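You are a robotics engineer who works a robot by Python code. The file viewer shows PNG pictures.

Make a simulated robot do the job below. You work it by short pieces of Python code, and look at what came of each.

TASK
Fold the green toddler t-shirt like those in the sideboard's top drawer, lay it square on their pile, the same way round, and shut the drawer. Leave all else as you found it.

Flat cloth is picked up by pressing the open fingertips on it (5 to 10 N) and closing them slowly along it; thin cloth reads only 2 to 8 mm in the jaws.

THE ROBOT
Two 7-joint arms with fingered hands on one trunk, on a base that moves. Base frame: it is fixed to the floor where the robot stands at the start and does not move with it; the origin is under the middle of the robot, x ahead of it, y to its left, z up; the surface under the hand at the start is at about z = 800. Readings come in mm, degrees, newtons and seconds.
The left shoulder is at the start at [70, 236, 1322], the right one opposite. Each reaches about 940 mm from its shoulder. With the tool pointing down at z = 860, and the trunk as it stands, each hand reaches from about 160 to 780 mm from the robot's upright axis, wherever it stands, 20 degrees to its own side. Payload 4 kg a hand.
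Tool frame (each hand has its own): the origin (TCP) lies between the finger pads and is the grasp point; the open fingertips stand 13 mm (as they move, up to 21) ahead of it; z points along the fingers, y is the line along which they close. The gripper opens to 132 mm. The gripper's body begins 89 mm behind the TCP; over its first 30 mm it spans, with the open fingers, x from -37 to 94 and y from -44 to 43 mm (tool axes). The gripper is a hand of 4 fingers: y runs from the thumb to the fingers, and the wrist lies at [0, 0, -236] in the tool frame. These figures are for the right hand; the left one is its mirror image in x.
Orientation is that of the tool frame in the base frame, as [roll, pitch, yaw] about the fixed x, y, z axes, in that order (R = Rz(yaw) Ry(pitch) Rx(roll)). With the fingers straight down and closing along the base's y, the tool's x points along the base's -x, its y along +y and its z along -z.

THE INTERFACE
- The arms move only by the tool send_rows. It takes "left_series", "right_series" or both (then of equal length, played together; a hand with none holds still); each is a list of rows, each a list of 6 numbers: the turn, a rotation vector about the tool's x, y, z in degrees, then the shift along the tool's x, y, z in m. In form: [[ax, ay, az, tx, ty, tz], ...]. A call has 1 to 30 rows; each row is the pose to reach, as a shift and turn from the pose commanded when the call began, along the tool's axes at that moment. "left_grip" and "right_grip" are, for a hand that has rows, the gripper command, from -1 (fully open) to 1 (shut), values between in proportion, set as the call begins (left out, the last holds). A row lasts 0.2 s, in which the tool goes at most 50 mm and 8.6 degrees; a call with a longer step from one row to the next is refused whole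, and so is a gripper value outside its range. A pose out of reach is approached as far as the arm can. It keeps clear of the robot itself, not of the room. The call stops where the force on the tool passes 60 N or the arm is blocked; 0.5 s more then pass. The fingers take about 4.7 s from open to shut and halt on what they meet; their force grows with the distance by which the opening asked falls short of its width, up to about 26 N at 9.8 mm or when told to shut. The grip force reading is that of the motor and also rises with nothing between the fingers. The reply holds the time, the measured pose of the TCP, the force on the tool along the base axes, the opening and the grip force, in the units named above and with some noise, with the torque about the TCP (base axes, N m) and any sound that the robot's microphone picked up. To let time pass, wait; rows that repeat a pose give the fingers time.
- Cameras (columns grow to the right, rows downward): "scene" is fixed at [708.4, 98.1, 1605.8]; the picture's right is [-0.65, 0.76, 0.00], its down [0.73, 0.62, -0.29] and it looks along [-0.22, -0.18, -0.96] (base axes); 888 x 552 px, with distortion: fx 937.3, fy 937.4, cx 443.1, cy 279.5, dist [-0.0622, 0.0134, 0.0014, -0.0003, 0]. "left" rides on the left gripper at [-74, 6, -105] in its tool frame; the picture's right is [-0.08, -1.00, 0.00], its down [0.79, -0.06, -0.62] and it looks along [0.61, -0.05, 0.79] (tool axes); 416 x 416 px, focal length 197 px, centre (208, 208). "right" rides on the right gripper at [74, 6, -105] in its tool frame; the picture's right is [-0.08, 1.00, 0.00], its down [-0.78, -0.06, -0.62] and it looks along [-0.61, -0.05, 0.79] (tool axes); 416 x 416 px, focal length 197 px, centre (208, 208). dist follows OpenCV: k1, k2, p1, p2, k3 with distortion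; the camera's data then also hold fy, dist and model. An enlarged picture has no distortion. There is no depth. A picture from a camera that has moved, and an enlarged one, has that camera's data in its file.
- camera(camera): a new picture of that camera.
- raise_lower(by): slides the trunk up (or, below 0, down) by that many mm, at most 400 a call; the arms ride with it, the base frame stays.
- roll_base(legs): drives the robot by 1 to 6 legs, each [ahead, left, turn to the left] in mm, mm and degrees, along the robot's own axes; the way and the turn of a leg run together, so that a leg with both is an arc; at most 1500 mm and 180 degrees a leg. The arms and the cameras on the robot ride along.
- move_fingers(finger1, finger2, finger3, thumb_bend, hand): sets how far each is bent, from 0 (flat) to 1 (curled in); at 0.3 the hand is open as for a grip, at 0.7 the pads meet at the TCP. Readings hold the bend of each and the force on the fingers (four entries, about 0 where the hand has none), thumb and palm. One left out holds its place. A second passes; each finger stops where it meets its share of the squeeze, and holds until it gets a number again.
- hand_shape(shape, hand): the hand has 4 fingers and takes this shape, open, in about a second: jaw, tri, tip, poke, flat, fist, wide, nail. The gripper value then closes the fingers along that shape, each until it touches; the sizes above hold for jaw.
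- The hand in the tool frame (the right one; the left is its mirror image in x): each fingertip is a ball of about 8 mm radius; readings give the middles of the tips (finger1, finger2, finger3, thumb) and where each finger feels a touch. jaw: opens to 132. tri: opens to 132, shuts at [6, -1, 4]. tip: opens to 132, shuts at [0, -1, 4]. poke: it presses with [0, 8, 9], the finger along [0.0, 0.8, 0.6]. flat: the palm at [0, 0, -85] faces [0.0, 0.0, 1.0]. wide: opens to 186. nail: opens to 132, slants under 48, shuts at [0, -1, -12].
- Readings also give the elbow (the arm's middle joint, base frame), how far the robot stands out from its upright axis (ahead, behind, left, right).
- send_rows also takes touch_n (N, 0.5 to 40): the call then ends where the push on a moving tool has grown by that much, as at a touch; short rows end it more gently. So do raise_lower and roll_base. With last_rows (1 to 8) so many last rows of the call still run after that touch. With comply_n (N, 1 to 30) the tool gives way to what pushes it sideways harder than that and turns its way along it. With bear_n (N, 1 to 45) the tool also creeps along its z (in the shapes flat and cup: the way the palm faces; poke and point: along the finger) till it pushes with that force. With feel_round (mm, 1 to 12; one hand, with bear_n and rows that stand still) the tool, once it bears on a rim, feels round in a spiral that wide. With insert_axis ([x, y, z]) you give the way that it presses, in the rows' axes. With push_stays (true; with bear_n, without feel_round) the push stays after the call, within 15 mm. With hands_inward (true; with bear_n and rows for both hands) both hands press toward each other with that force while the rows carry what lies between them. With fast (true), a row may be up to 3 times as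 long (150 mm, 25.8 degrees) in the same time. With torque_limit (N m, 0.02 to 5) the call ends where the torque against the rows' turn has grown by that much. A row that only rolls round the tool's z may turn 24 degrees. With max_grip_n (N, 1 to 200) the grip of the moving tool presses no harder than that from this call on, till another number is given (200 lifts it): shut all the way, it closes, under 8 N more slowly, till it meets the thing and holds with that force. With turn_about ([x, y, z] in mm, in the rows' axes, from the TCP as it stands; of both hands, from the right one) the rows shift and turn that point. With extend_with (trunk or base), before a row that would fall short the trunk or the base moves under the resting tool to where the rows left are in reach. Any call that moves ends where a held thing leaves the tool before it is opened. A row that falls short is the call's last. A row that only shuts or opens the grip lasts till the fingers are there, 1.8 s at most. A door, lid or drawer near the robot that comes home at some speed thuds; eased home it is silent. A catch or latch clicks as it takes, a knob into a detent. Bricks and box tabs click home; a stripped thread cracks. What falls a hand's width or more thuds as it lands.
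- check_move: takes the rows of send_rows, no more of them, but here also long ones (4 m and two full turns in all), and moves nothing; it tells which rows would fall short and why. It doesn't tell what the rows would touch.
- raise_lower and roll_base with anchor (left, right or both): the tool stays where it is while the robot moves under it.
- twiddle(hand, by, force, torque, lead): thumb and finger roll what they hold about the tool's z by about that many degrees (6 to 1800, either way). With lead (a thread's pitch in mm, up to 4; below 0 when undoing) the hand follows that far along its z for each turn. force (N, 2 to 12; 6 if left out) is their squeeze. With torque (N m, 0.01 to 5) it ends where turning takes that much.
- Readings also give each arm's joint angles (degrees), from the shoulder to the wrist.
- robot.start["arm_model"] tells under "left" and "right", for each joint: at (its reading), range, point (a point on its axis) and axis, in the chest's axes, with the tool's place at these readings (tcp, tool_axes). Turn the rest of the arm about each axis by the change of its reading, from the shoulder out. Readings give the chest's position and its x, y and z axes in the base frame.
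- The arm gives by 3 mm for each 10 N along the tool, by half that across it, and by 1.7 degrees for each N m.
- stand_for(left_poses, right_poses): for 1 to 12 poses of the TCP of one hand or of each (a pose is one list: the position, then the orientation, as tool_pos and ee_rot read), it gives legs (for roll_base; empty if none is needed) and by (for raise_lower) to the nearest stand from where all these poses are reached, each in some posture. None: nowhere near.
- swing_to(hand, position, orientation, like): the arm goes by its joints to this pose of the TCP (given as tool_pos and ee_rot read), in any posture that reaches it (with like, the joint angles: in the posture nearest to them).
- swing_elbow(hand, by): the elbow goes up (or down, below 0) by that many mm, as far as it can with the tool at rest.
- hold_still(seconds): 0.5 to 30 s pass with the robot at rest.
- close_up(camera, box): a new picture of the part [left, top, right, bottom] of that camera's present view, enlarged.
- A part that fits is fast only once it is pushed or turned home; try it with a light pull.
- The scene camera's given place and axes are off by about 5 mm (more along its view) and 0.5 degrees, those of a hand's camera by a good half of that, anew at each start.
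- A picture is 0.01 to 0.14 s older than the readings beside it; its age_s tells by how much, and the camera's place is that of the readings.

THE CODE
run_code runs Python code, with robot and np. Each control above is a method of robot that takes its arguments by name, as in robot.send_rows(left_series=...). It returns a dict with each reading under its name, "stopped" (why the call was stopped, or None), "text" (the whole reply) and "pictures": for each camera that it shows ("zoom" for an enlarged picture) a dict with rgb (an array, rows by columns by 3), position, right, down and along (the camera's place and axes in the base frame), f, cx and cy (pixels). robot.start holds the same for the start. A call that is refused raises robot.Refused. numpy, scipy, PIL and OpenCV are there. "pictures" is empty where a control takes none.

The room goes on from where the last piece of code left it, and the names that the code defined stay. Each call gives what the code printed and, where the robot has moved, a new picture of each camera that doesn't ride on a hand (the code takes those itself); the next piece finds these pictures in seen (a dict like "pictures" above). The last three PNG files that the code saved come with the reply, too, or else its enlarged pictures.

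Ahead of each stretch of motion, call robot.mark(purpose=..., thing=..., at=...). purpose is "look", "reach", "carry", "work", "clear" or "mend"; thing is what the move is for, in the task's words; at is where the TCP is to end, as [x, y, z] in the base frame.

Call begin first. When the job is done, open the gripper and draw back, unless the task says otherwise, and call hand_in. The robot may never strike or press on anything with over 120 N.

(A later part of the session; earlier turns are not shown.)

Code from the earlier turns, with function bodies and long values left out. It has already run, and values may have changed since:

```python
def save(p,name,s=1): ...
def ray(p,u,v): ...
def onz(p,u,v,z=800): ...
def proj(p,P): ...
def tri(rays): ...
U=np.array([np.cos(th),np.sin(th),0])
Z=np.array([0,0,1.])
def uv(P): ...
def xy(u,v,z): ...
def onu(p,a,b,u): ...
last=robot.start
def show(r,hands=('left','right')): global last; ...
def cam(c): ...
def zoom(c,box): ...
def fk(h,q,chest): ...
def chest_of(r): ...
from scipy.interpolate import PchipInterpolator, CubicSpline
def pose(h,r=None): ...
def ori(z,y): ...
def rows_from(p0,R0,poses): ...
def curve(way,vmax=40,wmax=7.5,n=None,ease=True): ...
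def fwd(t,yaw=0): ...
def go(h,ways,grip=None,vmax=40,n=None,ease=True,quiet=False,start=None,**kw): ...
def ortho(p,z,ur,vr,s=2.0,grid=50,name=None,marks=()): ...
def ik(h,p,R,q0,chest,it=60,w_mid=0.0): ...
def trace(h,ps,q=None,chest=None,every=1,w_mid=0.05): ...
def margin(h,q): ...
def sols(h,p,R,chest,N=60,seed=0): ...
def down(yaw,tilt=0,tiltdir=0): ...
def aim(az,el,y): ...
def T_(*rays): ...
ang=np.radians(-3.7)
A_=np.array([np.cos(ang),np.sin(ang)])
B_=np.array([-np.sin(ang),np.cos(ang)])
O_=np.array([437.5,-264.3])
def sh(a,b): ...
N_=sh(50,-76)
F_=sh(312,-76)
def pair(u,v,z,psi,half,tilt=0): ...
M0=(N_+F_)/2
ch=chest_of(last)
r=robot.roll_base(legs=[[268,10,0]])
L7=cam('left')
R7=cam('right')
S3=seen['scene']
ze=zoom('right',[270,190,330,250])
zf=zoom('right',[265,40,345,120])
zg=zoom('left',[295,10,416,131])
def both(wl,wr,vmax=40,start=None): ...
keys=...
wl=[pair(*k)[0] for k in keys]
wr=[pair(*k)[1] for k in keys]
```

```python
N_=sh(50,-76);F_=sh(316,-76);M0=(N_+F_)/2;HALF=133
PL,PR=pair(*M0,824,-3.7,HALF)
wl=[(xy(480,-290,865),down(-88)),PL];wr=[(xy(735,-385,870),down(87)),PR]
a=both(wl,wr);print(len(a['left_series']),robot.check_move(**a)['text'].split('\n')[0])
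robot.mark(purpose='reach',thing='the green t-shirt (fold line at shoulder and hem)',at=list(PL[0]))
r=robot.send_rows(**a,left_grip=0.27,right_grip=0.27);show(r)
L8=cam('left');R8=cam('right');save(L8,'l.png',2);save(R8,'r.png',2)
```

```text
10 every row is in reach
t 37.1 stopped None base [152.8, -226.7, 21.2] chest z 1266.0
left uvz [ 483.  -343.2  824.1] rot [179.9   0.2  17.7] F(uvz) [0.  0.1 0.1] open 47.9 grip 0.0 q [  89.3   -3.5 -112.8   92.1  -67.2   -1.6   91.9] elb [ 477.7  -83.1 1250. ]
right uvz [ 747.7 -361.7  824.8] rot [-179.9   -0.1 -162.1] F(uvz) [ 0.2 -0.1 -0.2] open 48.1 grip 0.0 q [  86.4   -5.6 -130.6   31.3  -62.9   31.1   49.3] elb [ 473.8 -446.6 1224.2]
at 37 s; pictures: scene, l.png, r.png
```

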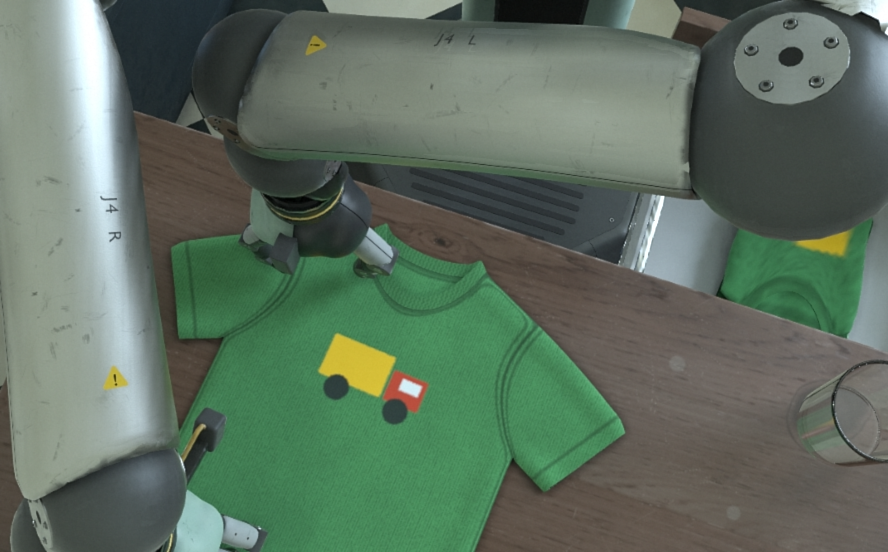

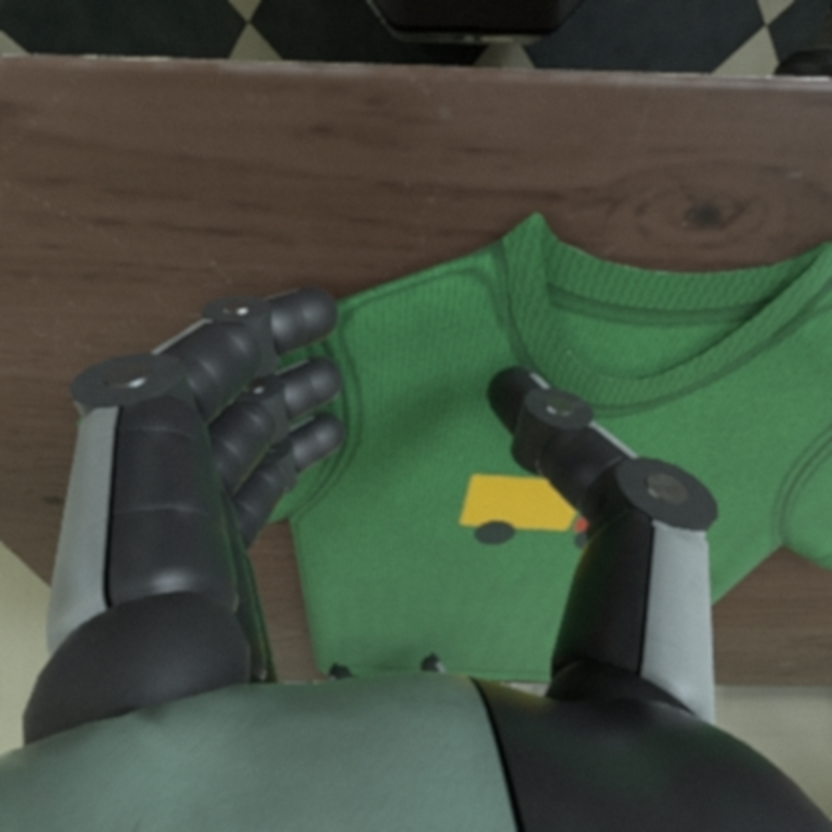

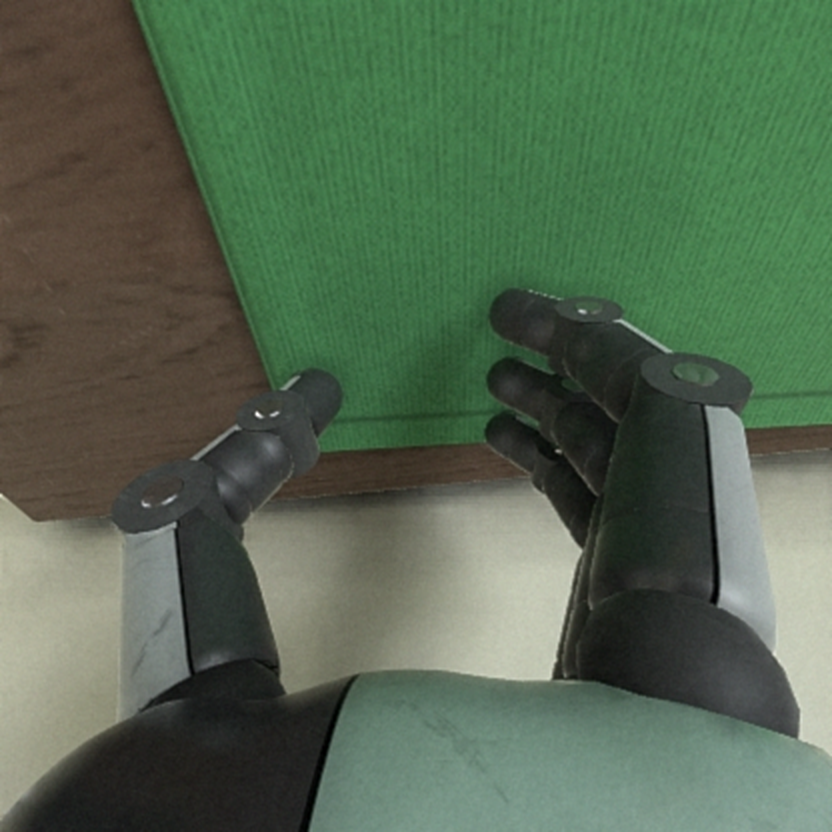

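```python
def tips(h,r=None):
    r=r or last;p,R=pose(h,r);return uv(p+np.array(r[h+'_fingertips'])@R.T)
ortho(L8,803,(420,620),(-450,-220),s=3,name='a.png',marks=[t[:2] for t in tips('left')])
ortho(R8,803,(640,840),(-470,-240),s=3,name='b.png',marks=[t[:2] for t in tips('right')])
PL=(xy(*sh(55,-76),817),down(-93.7));PR=(xy(*sh(314,-76),817),down(86.3))
sl,sr=pose('left'),pose('right')
robot.mark(purpose='reach',thing='the green t-shirt (pinch the fold line)',at=list(PL[0]))
rl=rows_from(*sl,curve([sl,PL],n=2));rr=rows_from(*sr,curve([sr,PR],n=2))
r=robot.send_rows(left_series=rl+[rl[-1]]*4,right_series=rr+[rr[-1]]*4,bear_n=7);show(r)
print(r['text'][:300]);print(r['left_finger forces'],r['right_finger forces']);print(tips('left'),tips('right'))
```

```text
t 38.6 stopped None base [152.8, -226.7, 21.2] chest z 1265.9
left uvz [ 486.9 -343.8  813. ] rot [180.   -0.3  17.7] F(uvz) [-1.5  0.7  7.5] open 47.9 grip 0.1 q [  88.1   -4.  -113.7   90.1  -66.4   -2.4   90.6] elb [ 476.6  -85.7 1242. ]
right uvz [ 745.9 -360.6  814. ] rot [ 179.8    0.4 -162.6] F(uvz) [-0.  -0.9  7.6] open 48.2 grip 0.2 q [  85.    -5.6 -130.2   30.6  -61.9   30.    49.7] elb [ 471.8 -445.9 1216. ]
clock: 38.6
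left_tool_pos: [578.8, -142.4, 813.0]
left_ee_rot: [180.0, -0.3, 17.7]
left_ft_force: [-1.6, 0.1, 7.5]
left_mean force: [-0.95, -0.24, 7.61]
left_wrist_torque: [-0.11, -0.04, -0.01]
left_opening: 47.9
left_grip_force: 0.1
left_shape: jaw
left_bend: [0.55, 0.56, 0.56, 0.55]
left_finger fo
[0.0, 0.1, 0.1, 0.1, 0.0, 0.0] [0.0, 0.0, 0.0, 0.0, 0.0, 0.0]
[[ 462.5 -374.4  808.1]
 [ 485.1 -375.8  807.8]
 [ 507.5 -377.7  808.7]
 [ 489.  -309.9  809.7]] [[ 725.6 -326.4  809.6]
 [ 747.9 -328.8  809. ]
 [ 771.9 -329.7  809.3]
 [ 743.7 -394.5  811.1]]
at 39 s; pictures: scene, a.png, b.png
```

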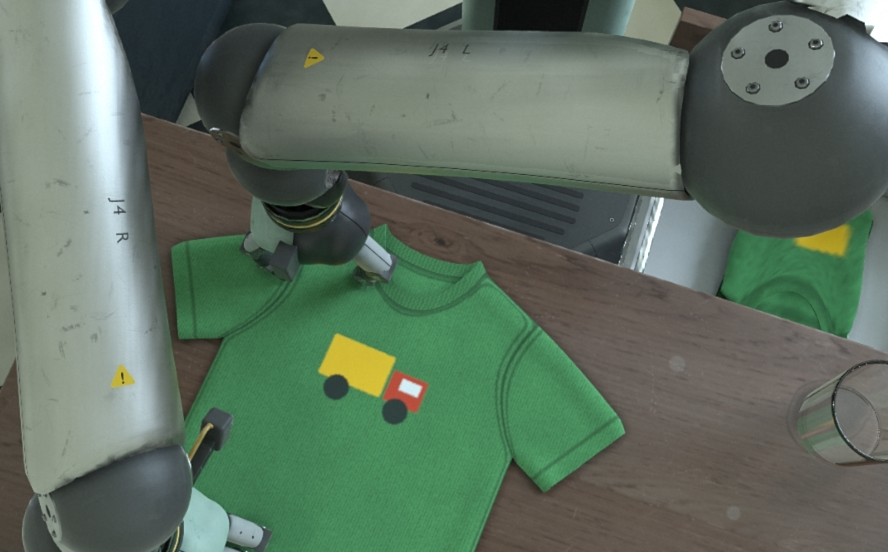

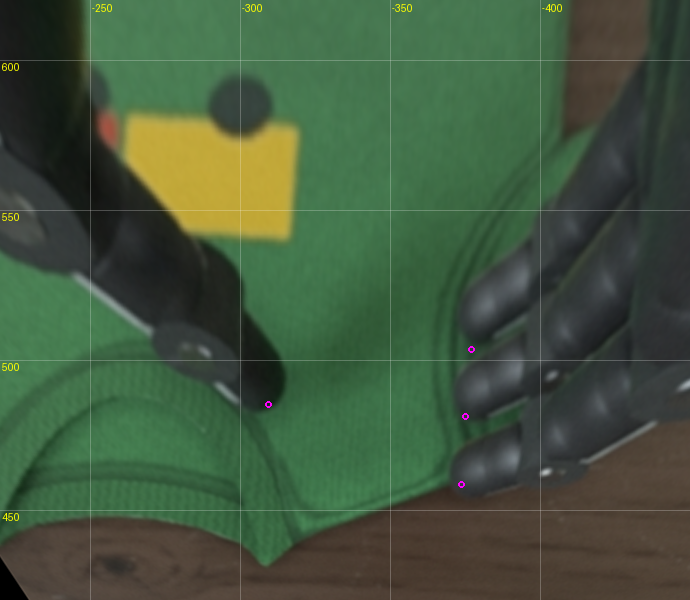

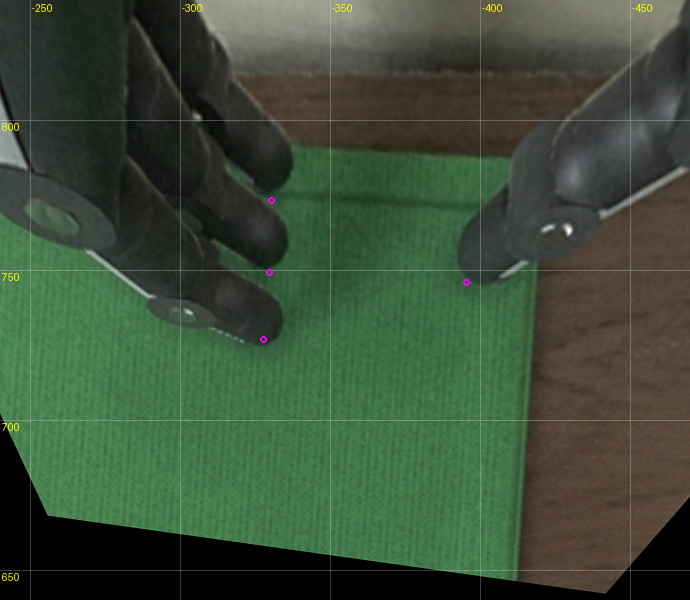

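```python
z6=[[0]*6]
r=robot.send_rows(left_series=z6*10,right_series=z6*10,left_grip=1,right_grip=1,bear_n=7);show(r)
print(r['left_finger forces'],r['right_finger forces']);print(r['left_fingertips'],r['right_fingertips'])
L9=cam('left');R9=cam('right');save(L9,'l.png',2);save(R9,'r.png',2)
```

```text
t 43.4 stopped None base [152.8, -226.7, 21.2] chest z 1265.8
left uvz [ 488.8 -343.6  813.2] rot [180.   -0.5  17.7] F(uvz) [ 3.3 -0.6  6.6] open 0.0 grip 25.9 q [  88.2   -4.  -113.7   90.1  -66.4   -2.5   90.5] elb [ 477.   -84.8 1243.1]
right uvz [ 745.6 -360.1  814.2] rot [ 179.8    0.4 -162.7] F(uvz) [-1.6 -0.7  6.6] open 0.0 grip 26.2 q [  85.1   -5.5 -129.9   31.   -62.1   29.6   49.8] elb [ 472.9 -446.3 1216.8]
[0.0, 0.0, 0.0, 0.0, 0.0, 0.1] [0.0, 0.0, 0.0, 0.1, 0.0, 0.1]
[[-22.8, -7.9, -1.1], [-0.7, 8.1, 5.4], [22.3, -1.5, 4.1], [0.2, -10.0, 2.3]] [[22.8, -3.1, 1.6], [-0.1, 9.0, 6.0], [-23.0, -8.5, -0.5], [-0.3, -8.6, 2.7]]
at 44 s; pictures: scene, l.png, r.png
```

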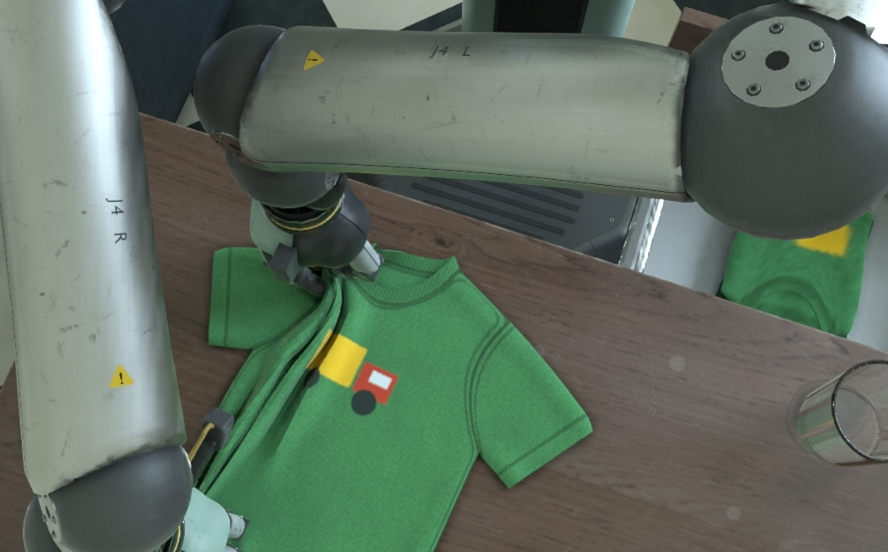

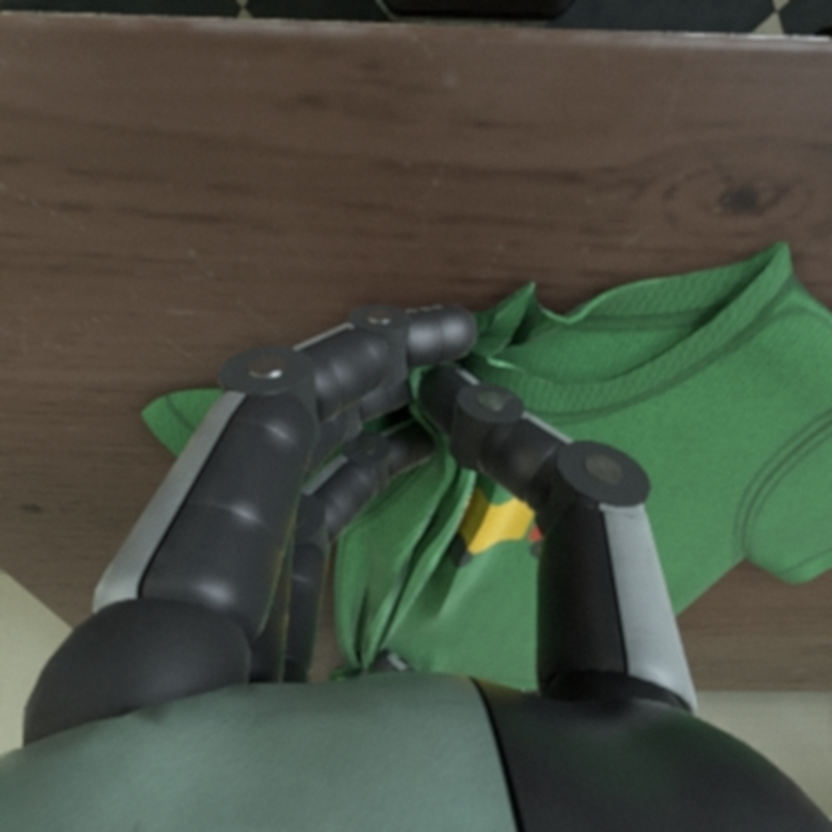

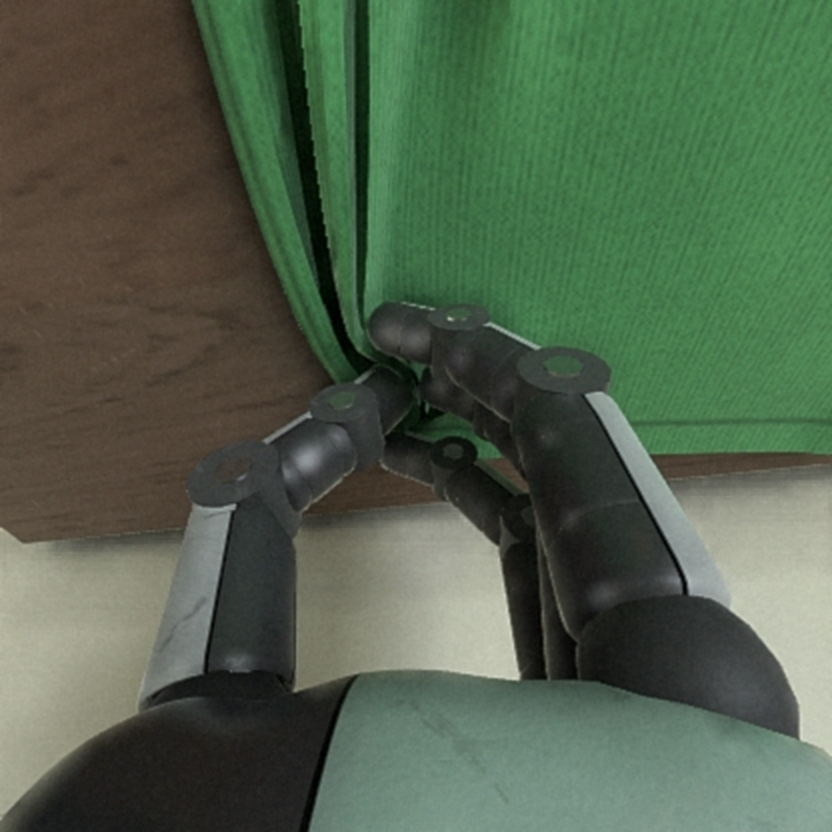

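```python
HALF=128.5
robot.mark(purpose='work',thing='the green t-shirt (fold first side and turn it face down)',at=list(pair(615,-340,910,-3.7,HALF)[0][0]))
keys=[(617,-350,840,-3.7,HALF),(615,-340,910,-3.7,HALF)]
wl=[pair(*k)[0] for k in keys];wr=[pair(*k)[1] for k in keys]
r=robot.send_rows(**both(wl,wr,vmax=22));show(r)
print(r['left_fingertips'],r['right_fingertips'])
L9=cam('left');R9=cam('right');save(L9,'l.png',2);save(R9,'r.png',2)
```

```text
t 46.6 stopped None base [152.8, -226.7, 21.2] chest z 1266.0
left uvz [ 485.6 -331.1  907. ] rot [179.9   0.2  17.7] F(uvz) [ 2.3 -0.4 -0.2] open 0.0 grip 26.2 q [  99.9   -0.1 -108.7  100.2  -69.8    6.4   96.3] elb [ 477.1  -62.5 1315.9]
right uvz [ 742.6 -347.8  906.8] rot [-180.    -0.3 -162.2] F(uvz) [-2.1  0.4 -0.6] open 0.0 grip 26.1 q [  95.5   -2.  -123.3   41.6  -70.7   28.3   50.4] elb [ 478.1 -465.5 1283.1]
[[-22.8, -7.9, -1.1], [0.0, 7.1, 6.5], [22.3, -1.5, 4.1], [-0.4, -9.4, 1.3]] [[22.8, -3.1, 1.6], [-0.2, 10.0, 5.4], [-23.4, -9.1, -0.9], [0.2, -8.5, 2.2]]
at 47 s; pictures: scene, l.png, r.png
```

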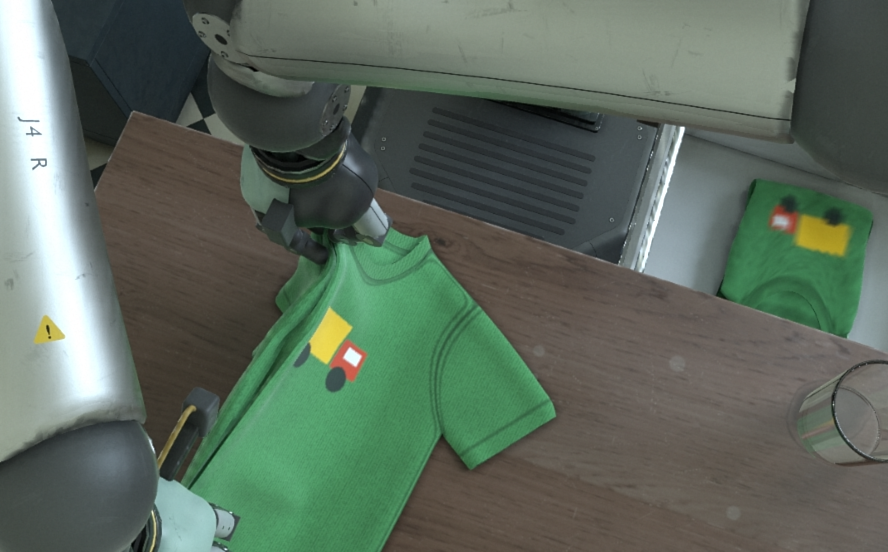

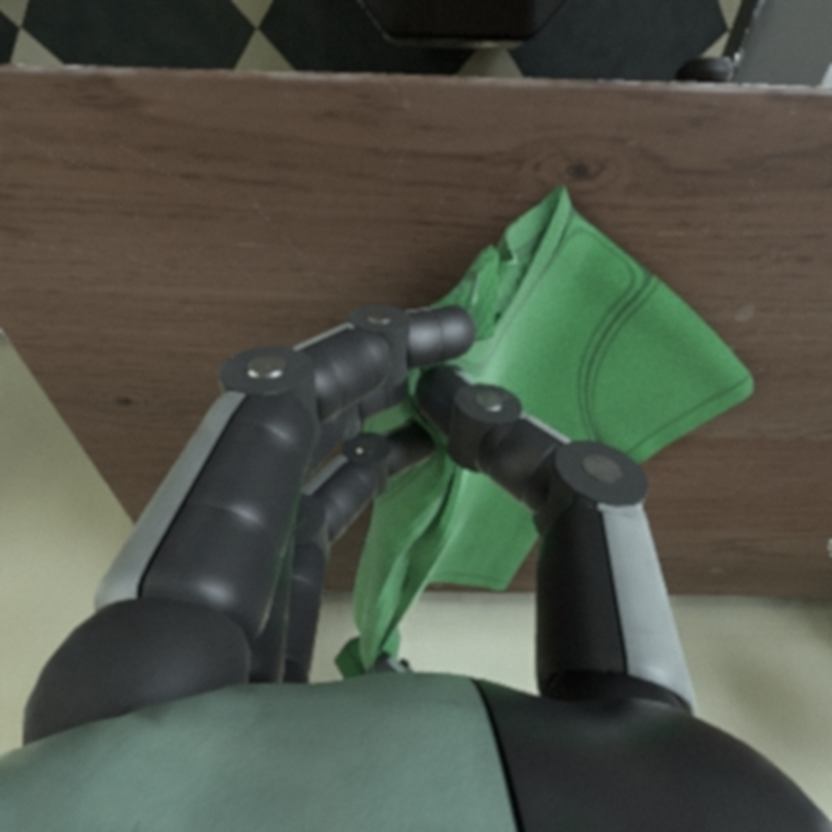

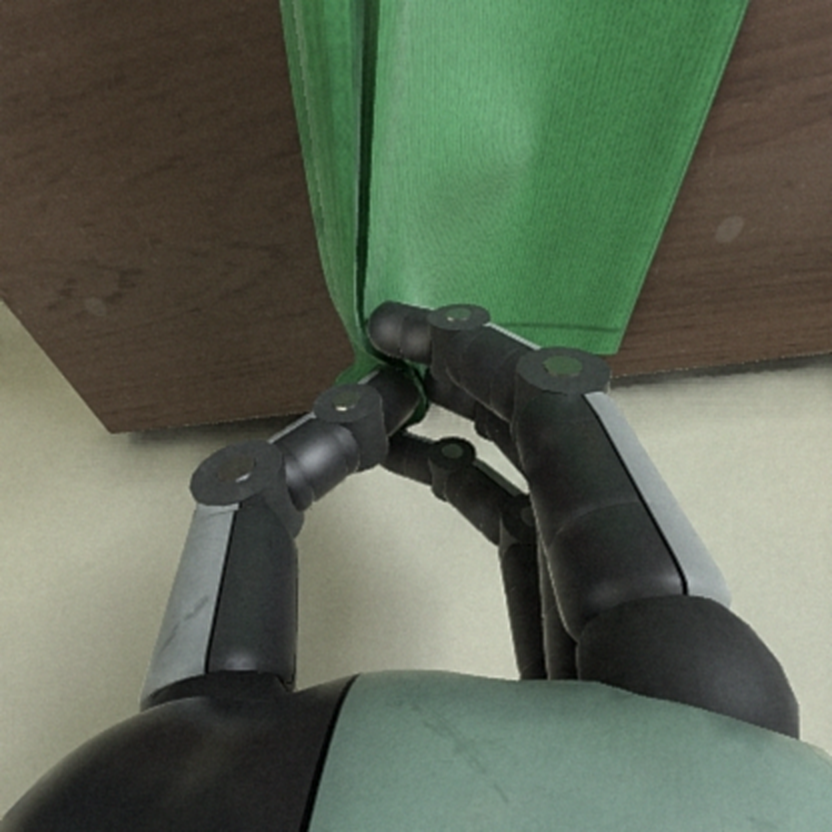

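```python
HALF=128
def dense(keys,vmax=32):
    "interpolate the pair's parameters, so that the hands keep their distance"
    K=np.array(keys,float)
    d=np.linalg.norm(np.diff(K[:,:3],axis=0),axis=1)+np.radians(np.abs(np.diff(K[:,3])))*K[0,4]*0.7
    d=np.maximum(d/vmax,np.abs(np.diff(K[:,3]))/7)
    s=np.r_[0,np.cumsum(d)];N=int(np.ceil(s[-1]))+2
    w=np.ones(N);w[0]=w[-1]=.35;w[1]=w[-2]=.75
    return PchipInterpolator(s,K)(np.cumsum(w)/w.sum()*s[-1])
def pair_rows(ks,fn=pair):
    pp=[fn(*k) for k in ks]
    return dict(left_series=rows_from(*pose('left'),[p[0] for p in pp]),right_series=rows_from(*pose('right'),[p[1] for p in pp]))
ks=dense([(614,-339.5,907,-3.7,HALF),(600,-335,1020,-10,HALF),(530,-345,1098,-45,HALF),(425,-355,1095,-82,HALF)])
a=pair_rows(ks);c=robot.check_move(**a)['text'];print(len(ks),c.split('\n')[0])
if c.startswith('every'):
    r=robot.send_rows(**a);show(r)
    L9=cam('left');R9=cam('right');save(L9,'l.png',2);save(R9,'r.png',2)
```

```text
17 every row is in reach
t 50.8 stopped None base [152.8, -226.7, 21.3] chest z 1266.4
left uvz [ 407.8 -230.2 1095.3] rot [179.9   0.3 -60.6] F(uvz) [ 0.1 -2.1 -0.1] open 0.0 grip 26.4 q [ 130.8   19.4 -101.4  130.3  -66.2   30.8   31.7] elb [ 392.8   54.3 1483.1]
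right uvz [ 442.3 -483.1 1094.2] rot [179.7   0.2 119.5] F(uvz) [ 0.2  2.  -0.5] open 0.0 grip 26.0 q [ 141.5   46.6 -120.3  136.2  -72.3   29.4  166.7] elb [ 304.  -736.8 1459. ]
at 52 s; pictures: scene, l.png, r.png
```

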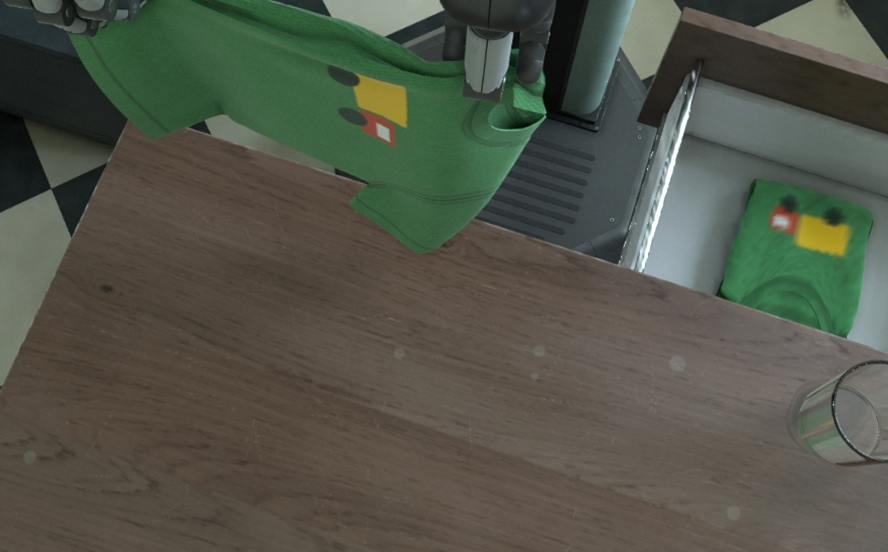

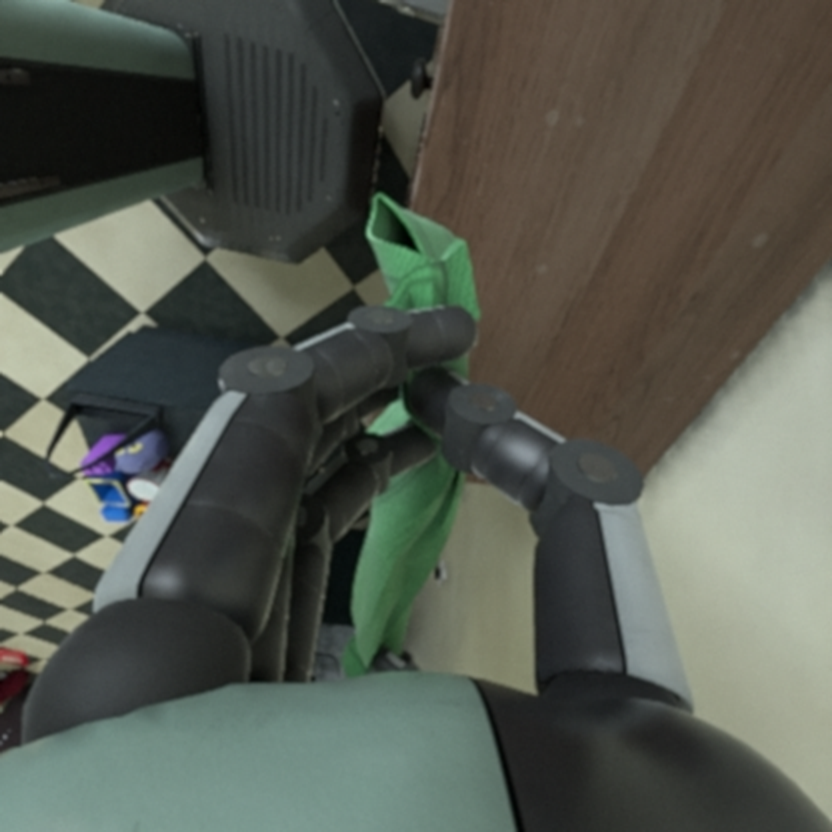

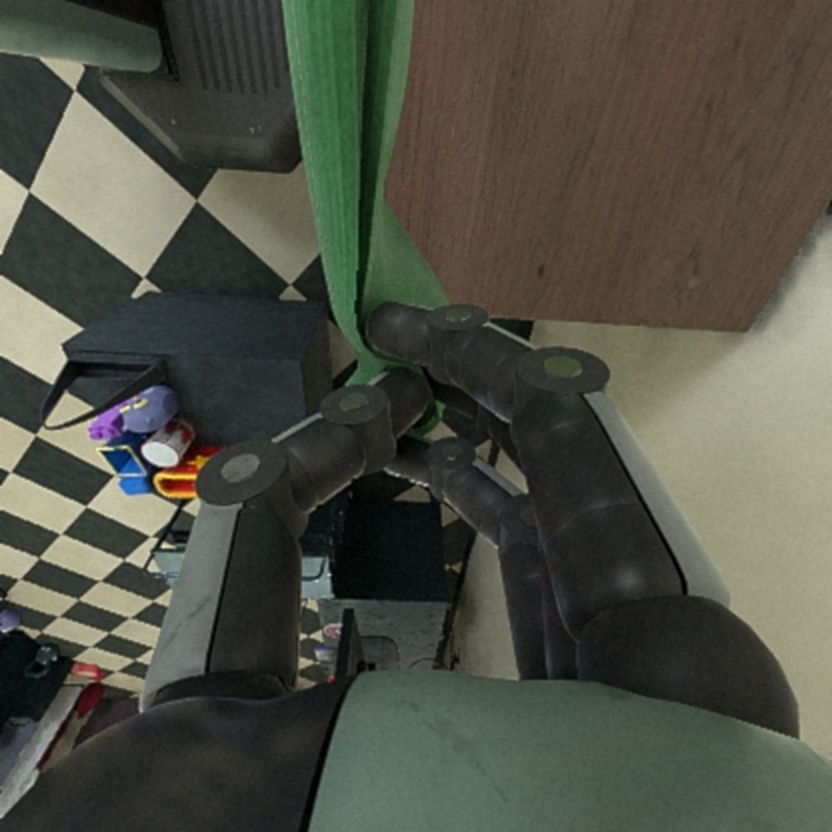

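```python
S4=seen['scene']
zh=zoom('scene',[300,0,600,280]);save(zh,'a.png',1.4)
zi=zoom('left',[170,85,260,175]);save(zi,'b.png',2)
for n,q in dict(tip=(423,253),low=(350,203),pit=(367,185),hem=(153,139)).items():
    print(n,[uv(onz(S4,*q,z)) for z in (803,830,860,900,930)])
print(proj(L9,[onz(S4,423,253,z) for z in (803,830,860,900)])*2)
print(proj(R9,[onz(S4,423,253,z) for z in (803,830,860,900)])*2)
print(proj(R9,[onz(S4,153,139,z) for z in (860,900,930)])*2)
```

```text
tip [array([ 450.9, -269.4,  803. ]), array([ 459.1, -266. ,  830. ]), array([ 468.2, -262.1,  860. ]), array([ 480.4, -257. ,  900. ]), array([ 489.5, -253.2,  930. ])]
low [array([ 426.8, -348.6,  803. ]), array([ 435.8, -342.5,  830. ]), array([ 445.9, -335.7,  860. ]), array([ 459.2, -326.7,  900. ]), array([ 469.3, -319.9,  930. ])]
pit [array([ 405.1, -340. ,  803. ]), array([ 414.8, -334.2,  830. ]), array([ 425.7, -327.7,  860. ]), array([ 440.2, -319.1,  900. ]), array([ 451. , -312.6,  930. ])]
hem [array([ 425.6, -547.8,  803. ]), array([ 434.7, -535. ,  830. ]), array([ 444.8, -520.7,  860. ]), array([ 458.2, -501.8,  900. ]), array([ 468.3, -487.5,  930. ])]
[[451.3 266.5]
 [462.8 273.8]
 [477.3 283. ]
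 [500.3 297.7]]
[[ 451.5 -198.6]
 [ 472.  -240. ]
 [ 501.  -298.6]
 [ 555.7 -409. ]]
[[414.3 273.5]
 [433.9 267. ]
 [452.7 260.8]]
at 53 s; pictures: a.png, b.png
```

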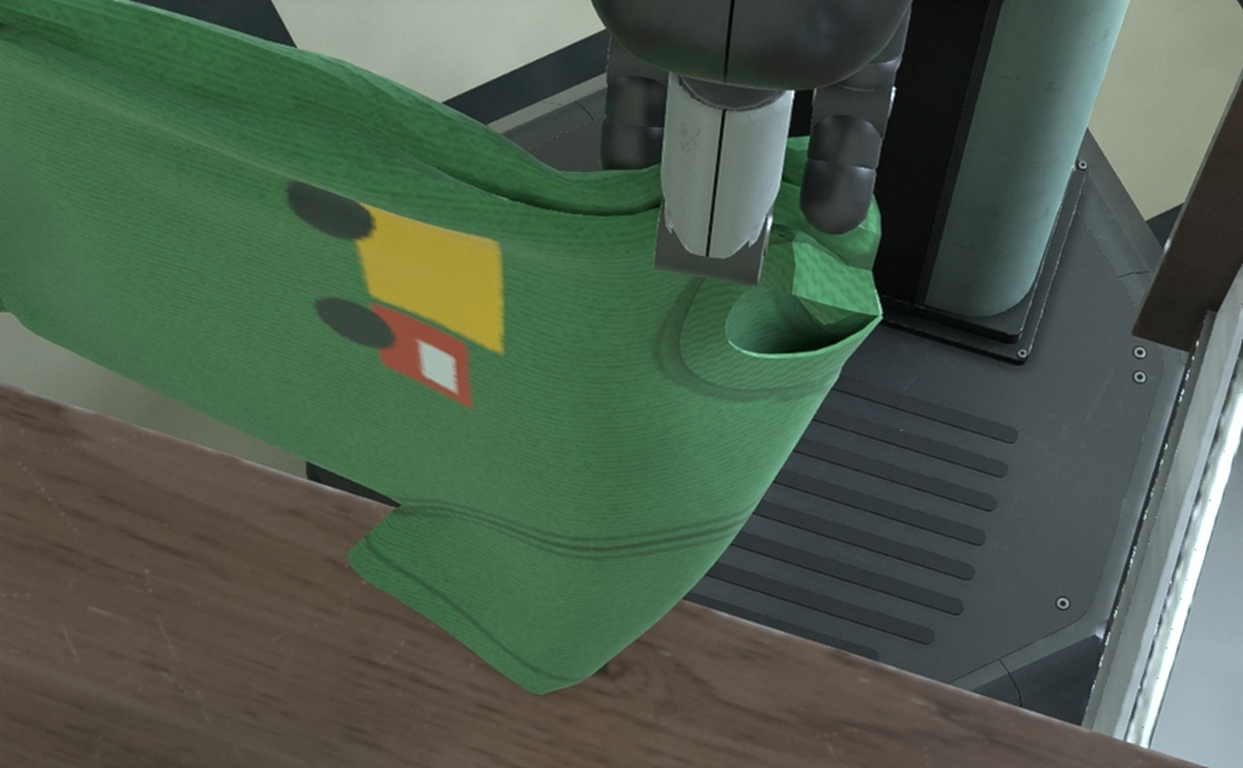

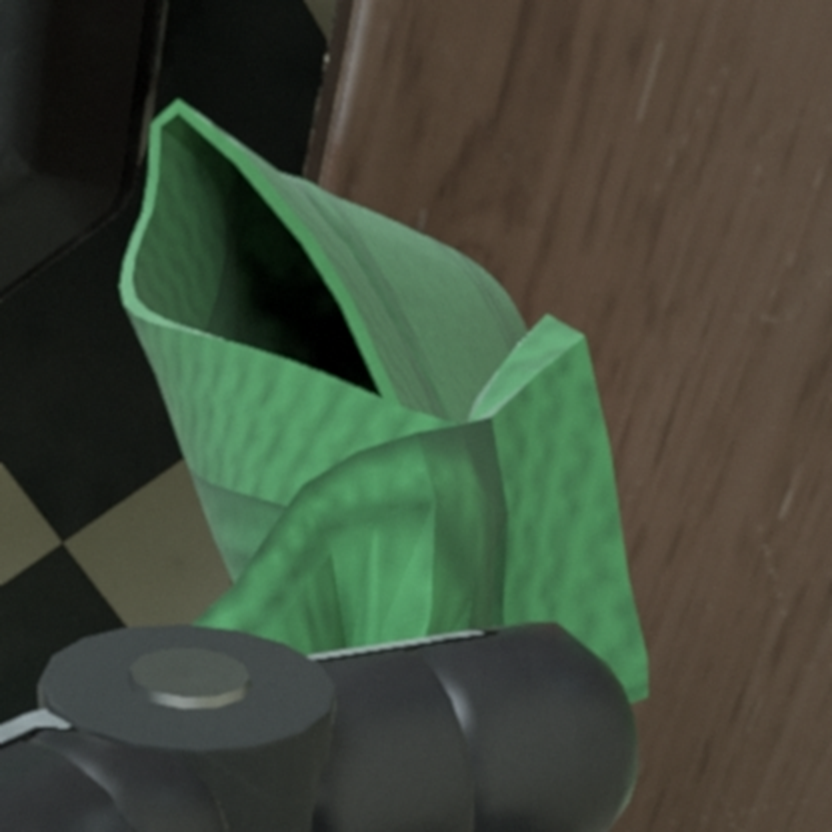

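```python
ks=dense([(425,-356,1095,-82,HALF),(447,-355,1066,-84,HALF),(492,-353,1046,-87,HALF),(562,-350,984,-90,HALF),(698,-345,850,-90,HALF),(734,-343,823,-90,HALF)],vmax=28)
a=pair_rows(ks);c=robot.check_move(**a)['text'];print(len(ks),c.split('\n')[0])
if c.startswith('every'):
    robot.mark(purpose='work',thing='the green t-shirt (lay it face down, first side folded)',at=list(pair(*ks[-1])[0][0]))
    r=robot.send_rows(**a);show(r)
    L9=cam('left');R9=cam('right');save(L9,'l.png',2);save(R9,'r.png',2)
```

```text
18 every row is in reach
t 56.9 stopped None base [152.8, -226.7, 21.3] chest z 1266.1
left uvz [ 735.5 -215.8  823.2] rot [-179.9    0.   -68.6] F(uvz) [-0.8 -2.7  0. ] open 0.0 grip 25.3 q [  87.5   -7.8 -131.3   35.5  -60.9   30.3  -37.5] elb [ 473.3 -102.6 1230.9]
right uvz [ 733.4 -469.5  822.5] rot [-179.8   -0.2  111.4] F(uvz) [0.4 2.2 0. ] open 0.0 grip 26.0 q [  90.1   13.3 -125.3   50.6  -61.2   21.6  132.8] elb [ 476.2 -558.1 1249. ]
at 58 s; pictures: scene, l.png, r.png
```

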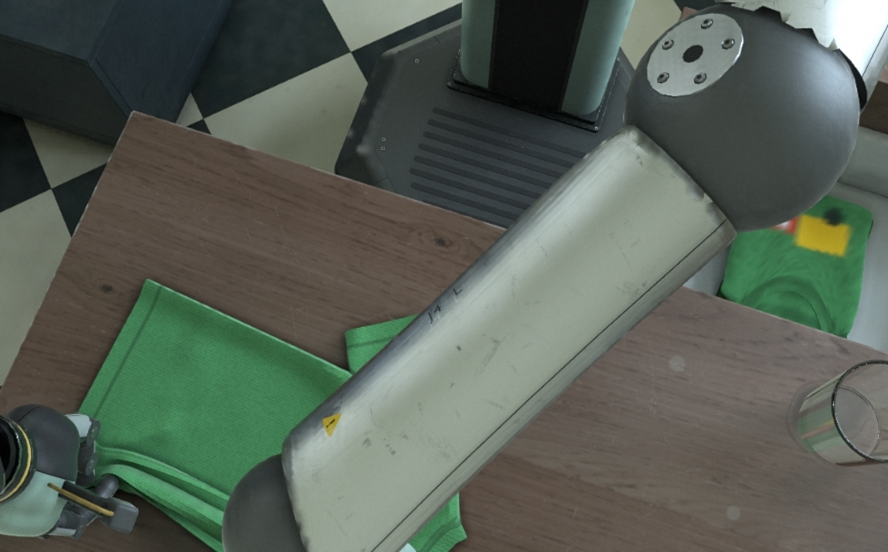

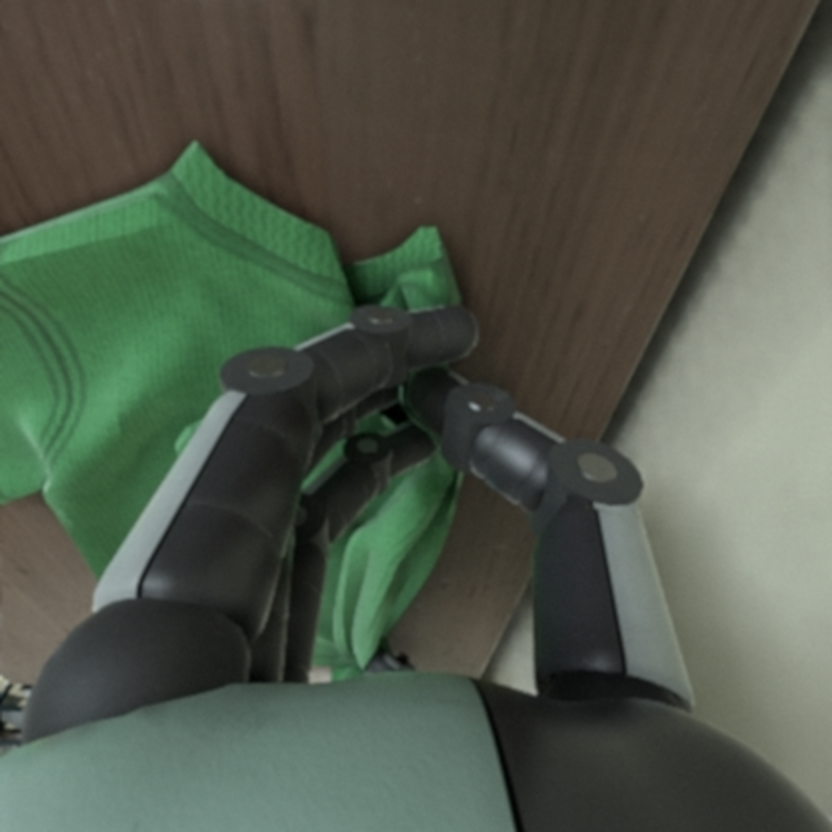

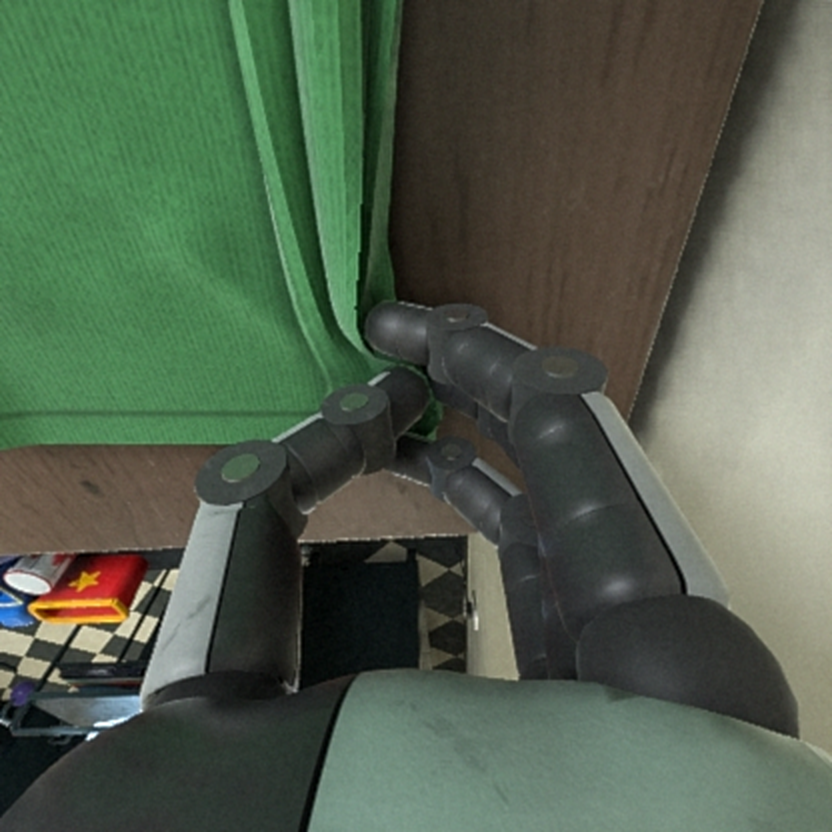

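```python
robot.mark(purpose='clear',thing='the green t-shirt',at=list(pose('left')[0]))
r=robot.send_rows(left_series=z6,right_series=z6,left_grip=0.42,right_grip=0.42);show(r)
print(r['left_fingertips'],r['right_fingertips'])
L9=cam('left');R9=cam('right');save(L9,'l.png',2);save(R9,'r.png',2)
```

```text
t 60.1 stopped None base [152.8, -226.7, 21.3] chest z 1266.0
left uvz [ 733.8 -214.9  823.4] rot [-179.8    0.   -68.5] F(uvz) [ 0.1  0.1 -0.1] open 39.2 grip 0.1 q [  87.9   -6.9 -130.4   37.3  -60.9   29.1  -37. ] elb [ 474.1  -97.8 1233.9]
right uvz [ 734.1 -468.8  822.3] rot [-179.8   -0.2  111.5] F(uvz) [-0.  -0.3 -0.2] open 38.3 grip 0.1 q [  90.    13.1 -125.3   50.4  -61.2   21.7  132.7] elb [ 475.6 -556.8 1248. ]
[[-22.6, 26.7, 5.8], [-0.7, 26.7, 4.8], [23.2, 27.0, 4.8], [0.0, -28.7, 2.8]] [[23.5, 26.9, 6.0], [0.1, 27.4, 4.6], [-23.8, 27.5, 5.5], [1.0, -29.4, 3.0]]
at 60 s; pictures: scene, l.png, r.png
```

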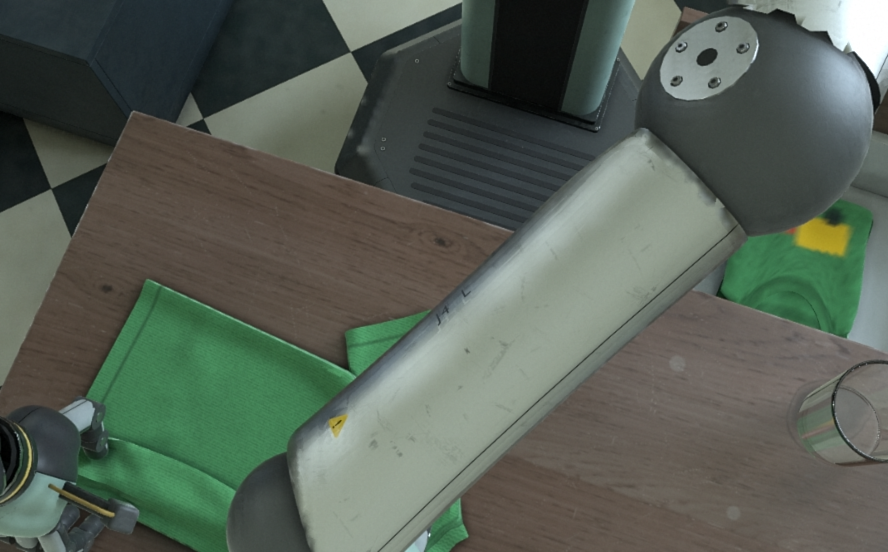

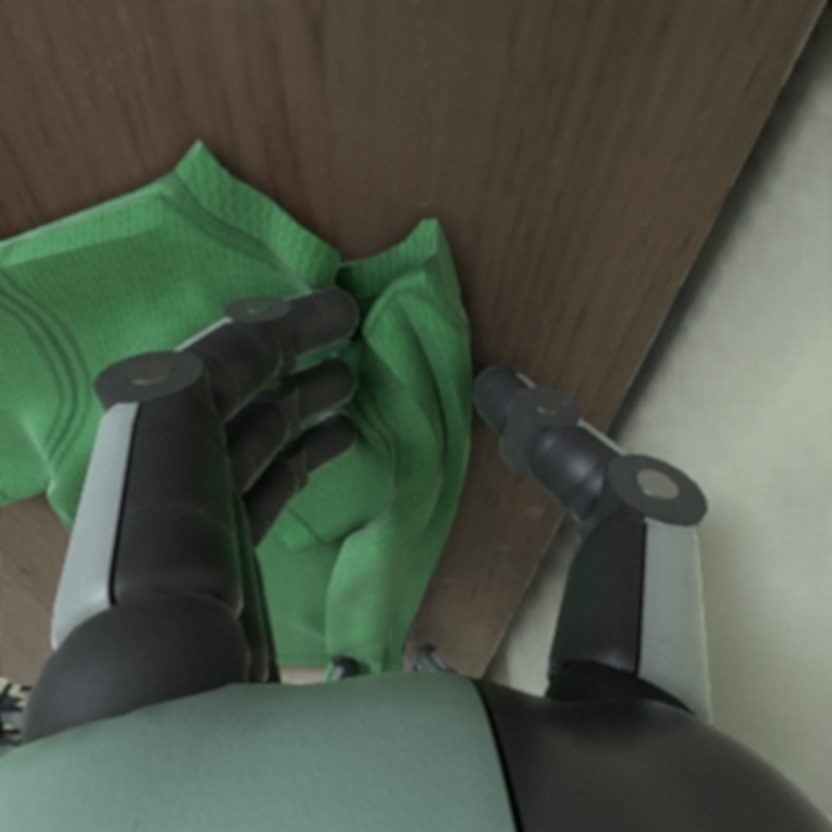

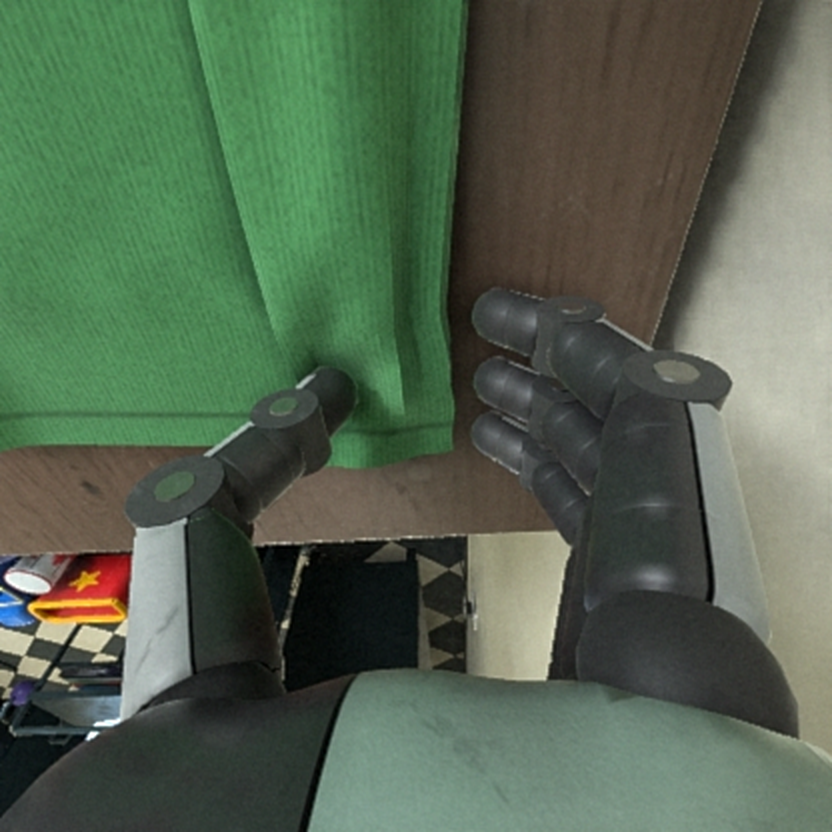

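```python
wl=[(xy(735,-215,858),down(180)),(xy(680,-218,890),down(180)),(xy(505,-235,885),down(180))]
wr=[(xy(735,-469,858),down(0)),(xy(690,-472,885),down(0)),(xy(570,-480,880),down(0))]
a=both(wl,wr);c=robot.check_move(**a)['text'];print(len(a['left_series']),c.split('\n')[0])
if c.startswith('every'):
    robot.mark(purpose='reach',thing='the green t-shirt (second side: sleeve and hem corner)',at=list(wl[-1][0]))
    r=robot.send_rows(**a);show(r)
    L10=cam('left');R10=cam('right');S5=cam('scene')
    ortho(S5,805,(390,830),(-590,-80),s=2.2,name='a.png');save(L10,'l.png',2);save(R10,'r.png',2)
```

```text
9 every row is in reach
t 63.0 stopped None base [152.8, -226.7, 21.2] chest z 1265.5
left uvz [ 505.4 -234.4  885.7] rot [179.6  -0.1 -68.6] F(uvz) [ 0.2 -0.1  0.1] open 39.2 grip 0.1 q [  96.8   15.5 -110.2  107.7  -70.4    0.9    1.4] elb [ 474.4   32.  1295.2]
right uvz [ 570.1 -480.4  880.4] rot [-179.8   -0.1  111.5] F(uvz) [-0.  -0.1 -0.3] open 38.3 grip 0.1 q [ 100.4   38.2 -117.8  104.4  -67.4    2.7  154.5] elb [ 420.  -696.3 1304.1]
at 63 s; pictures: scene, a.png, l.png, r.png
```

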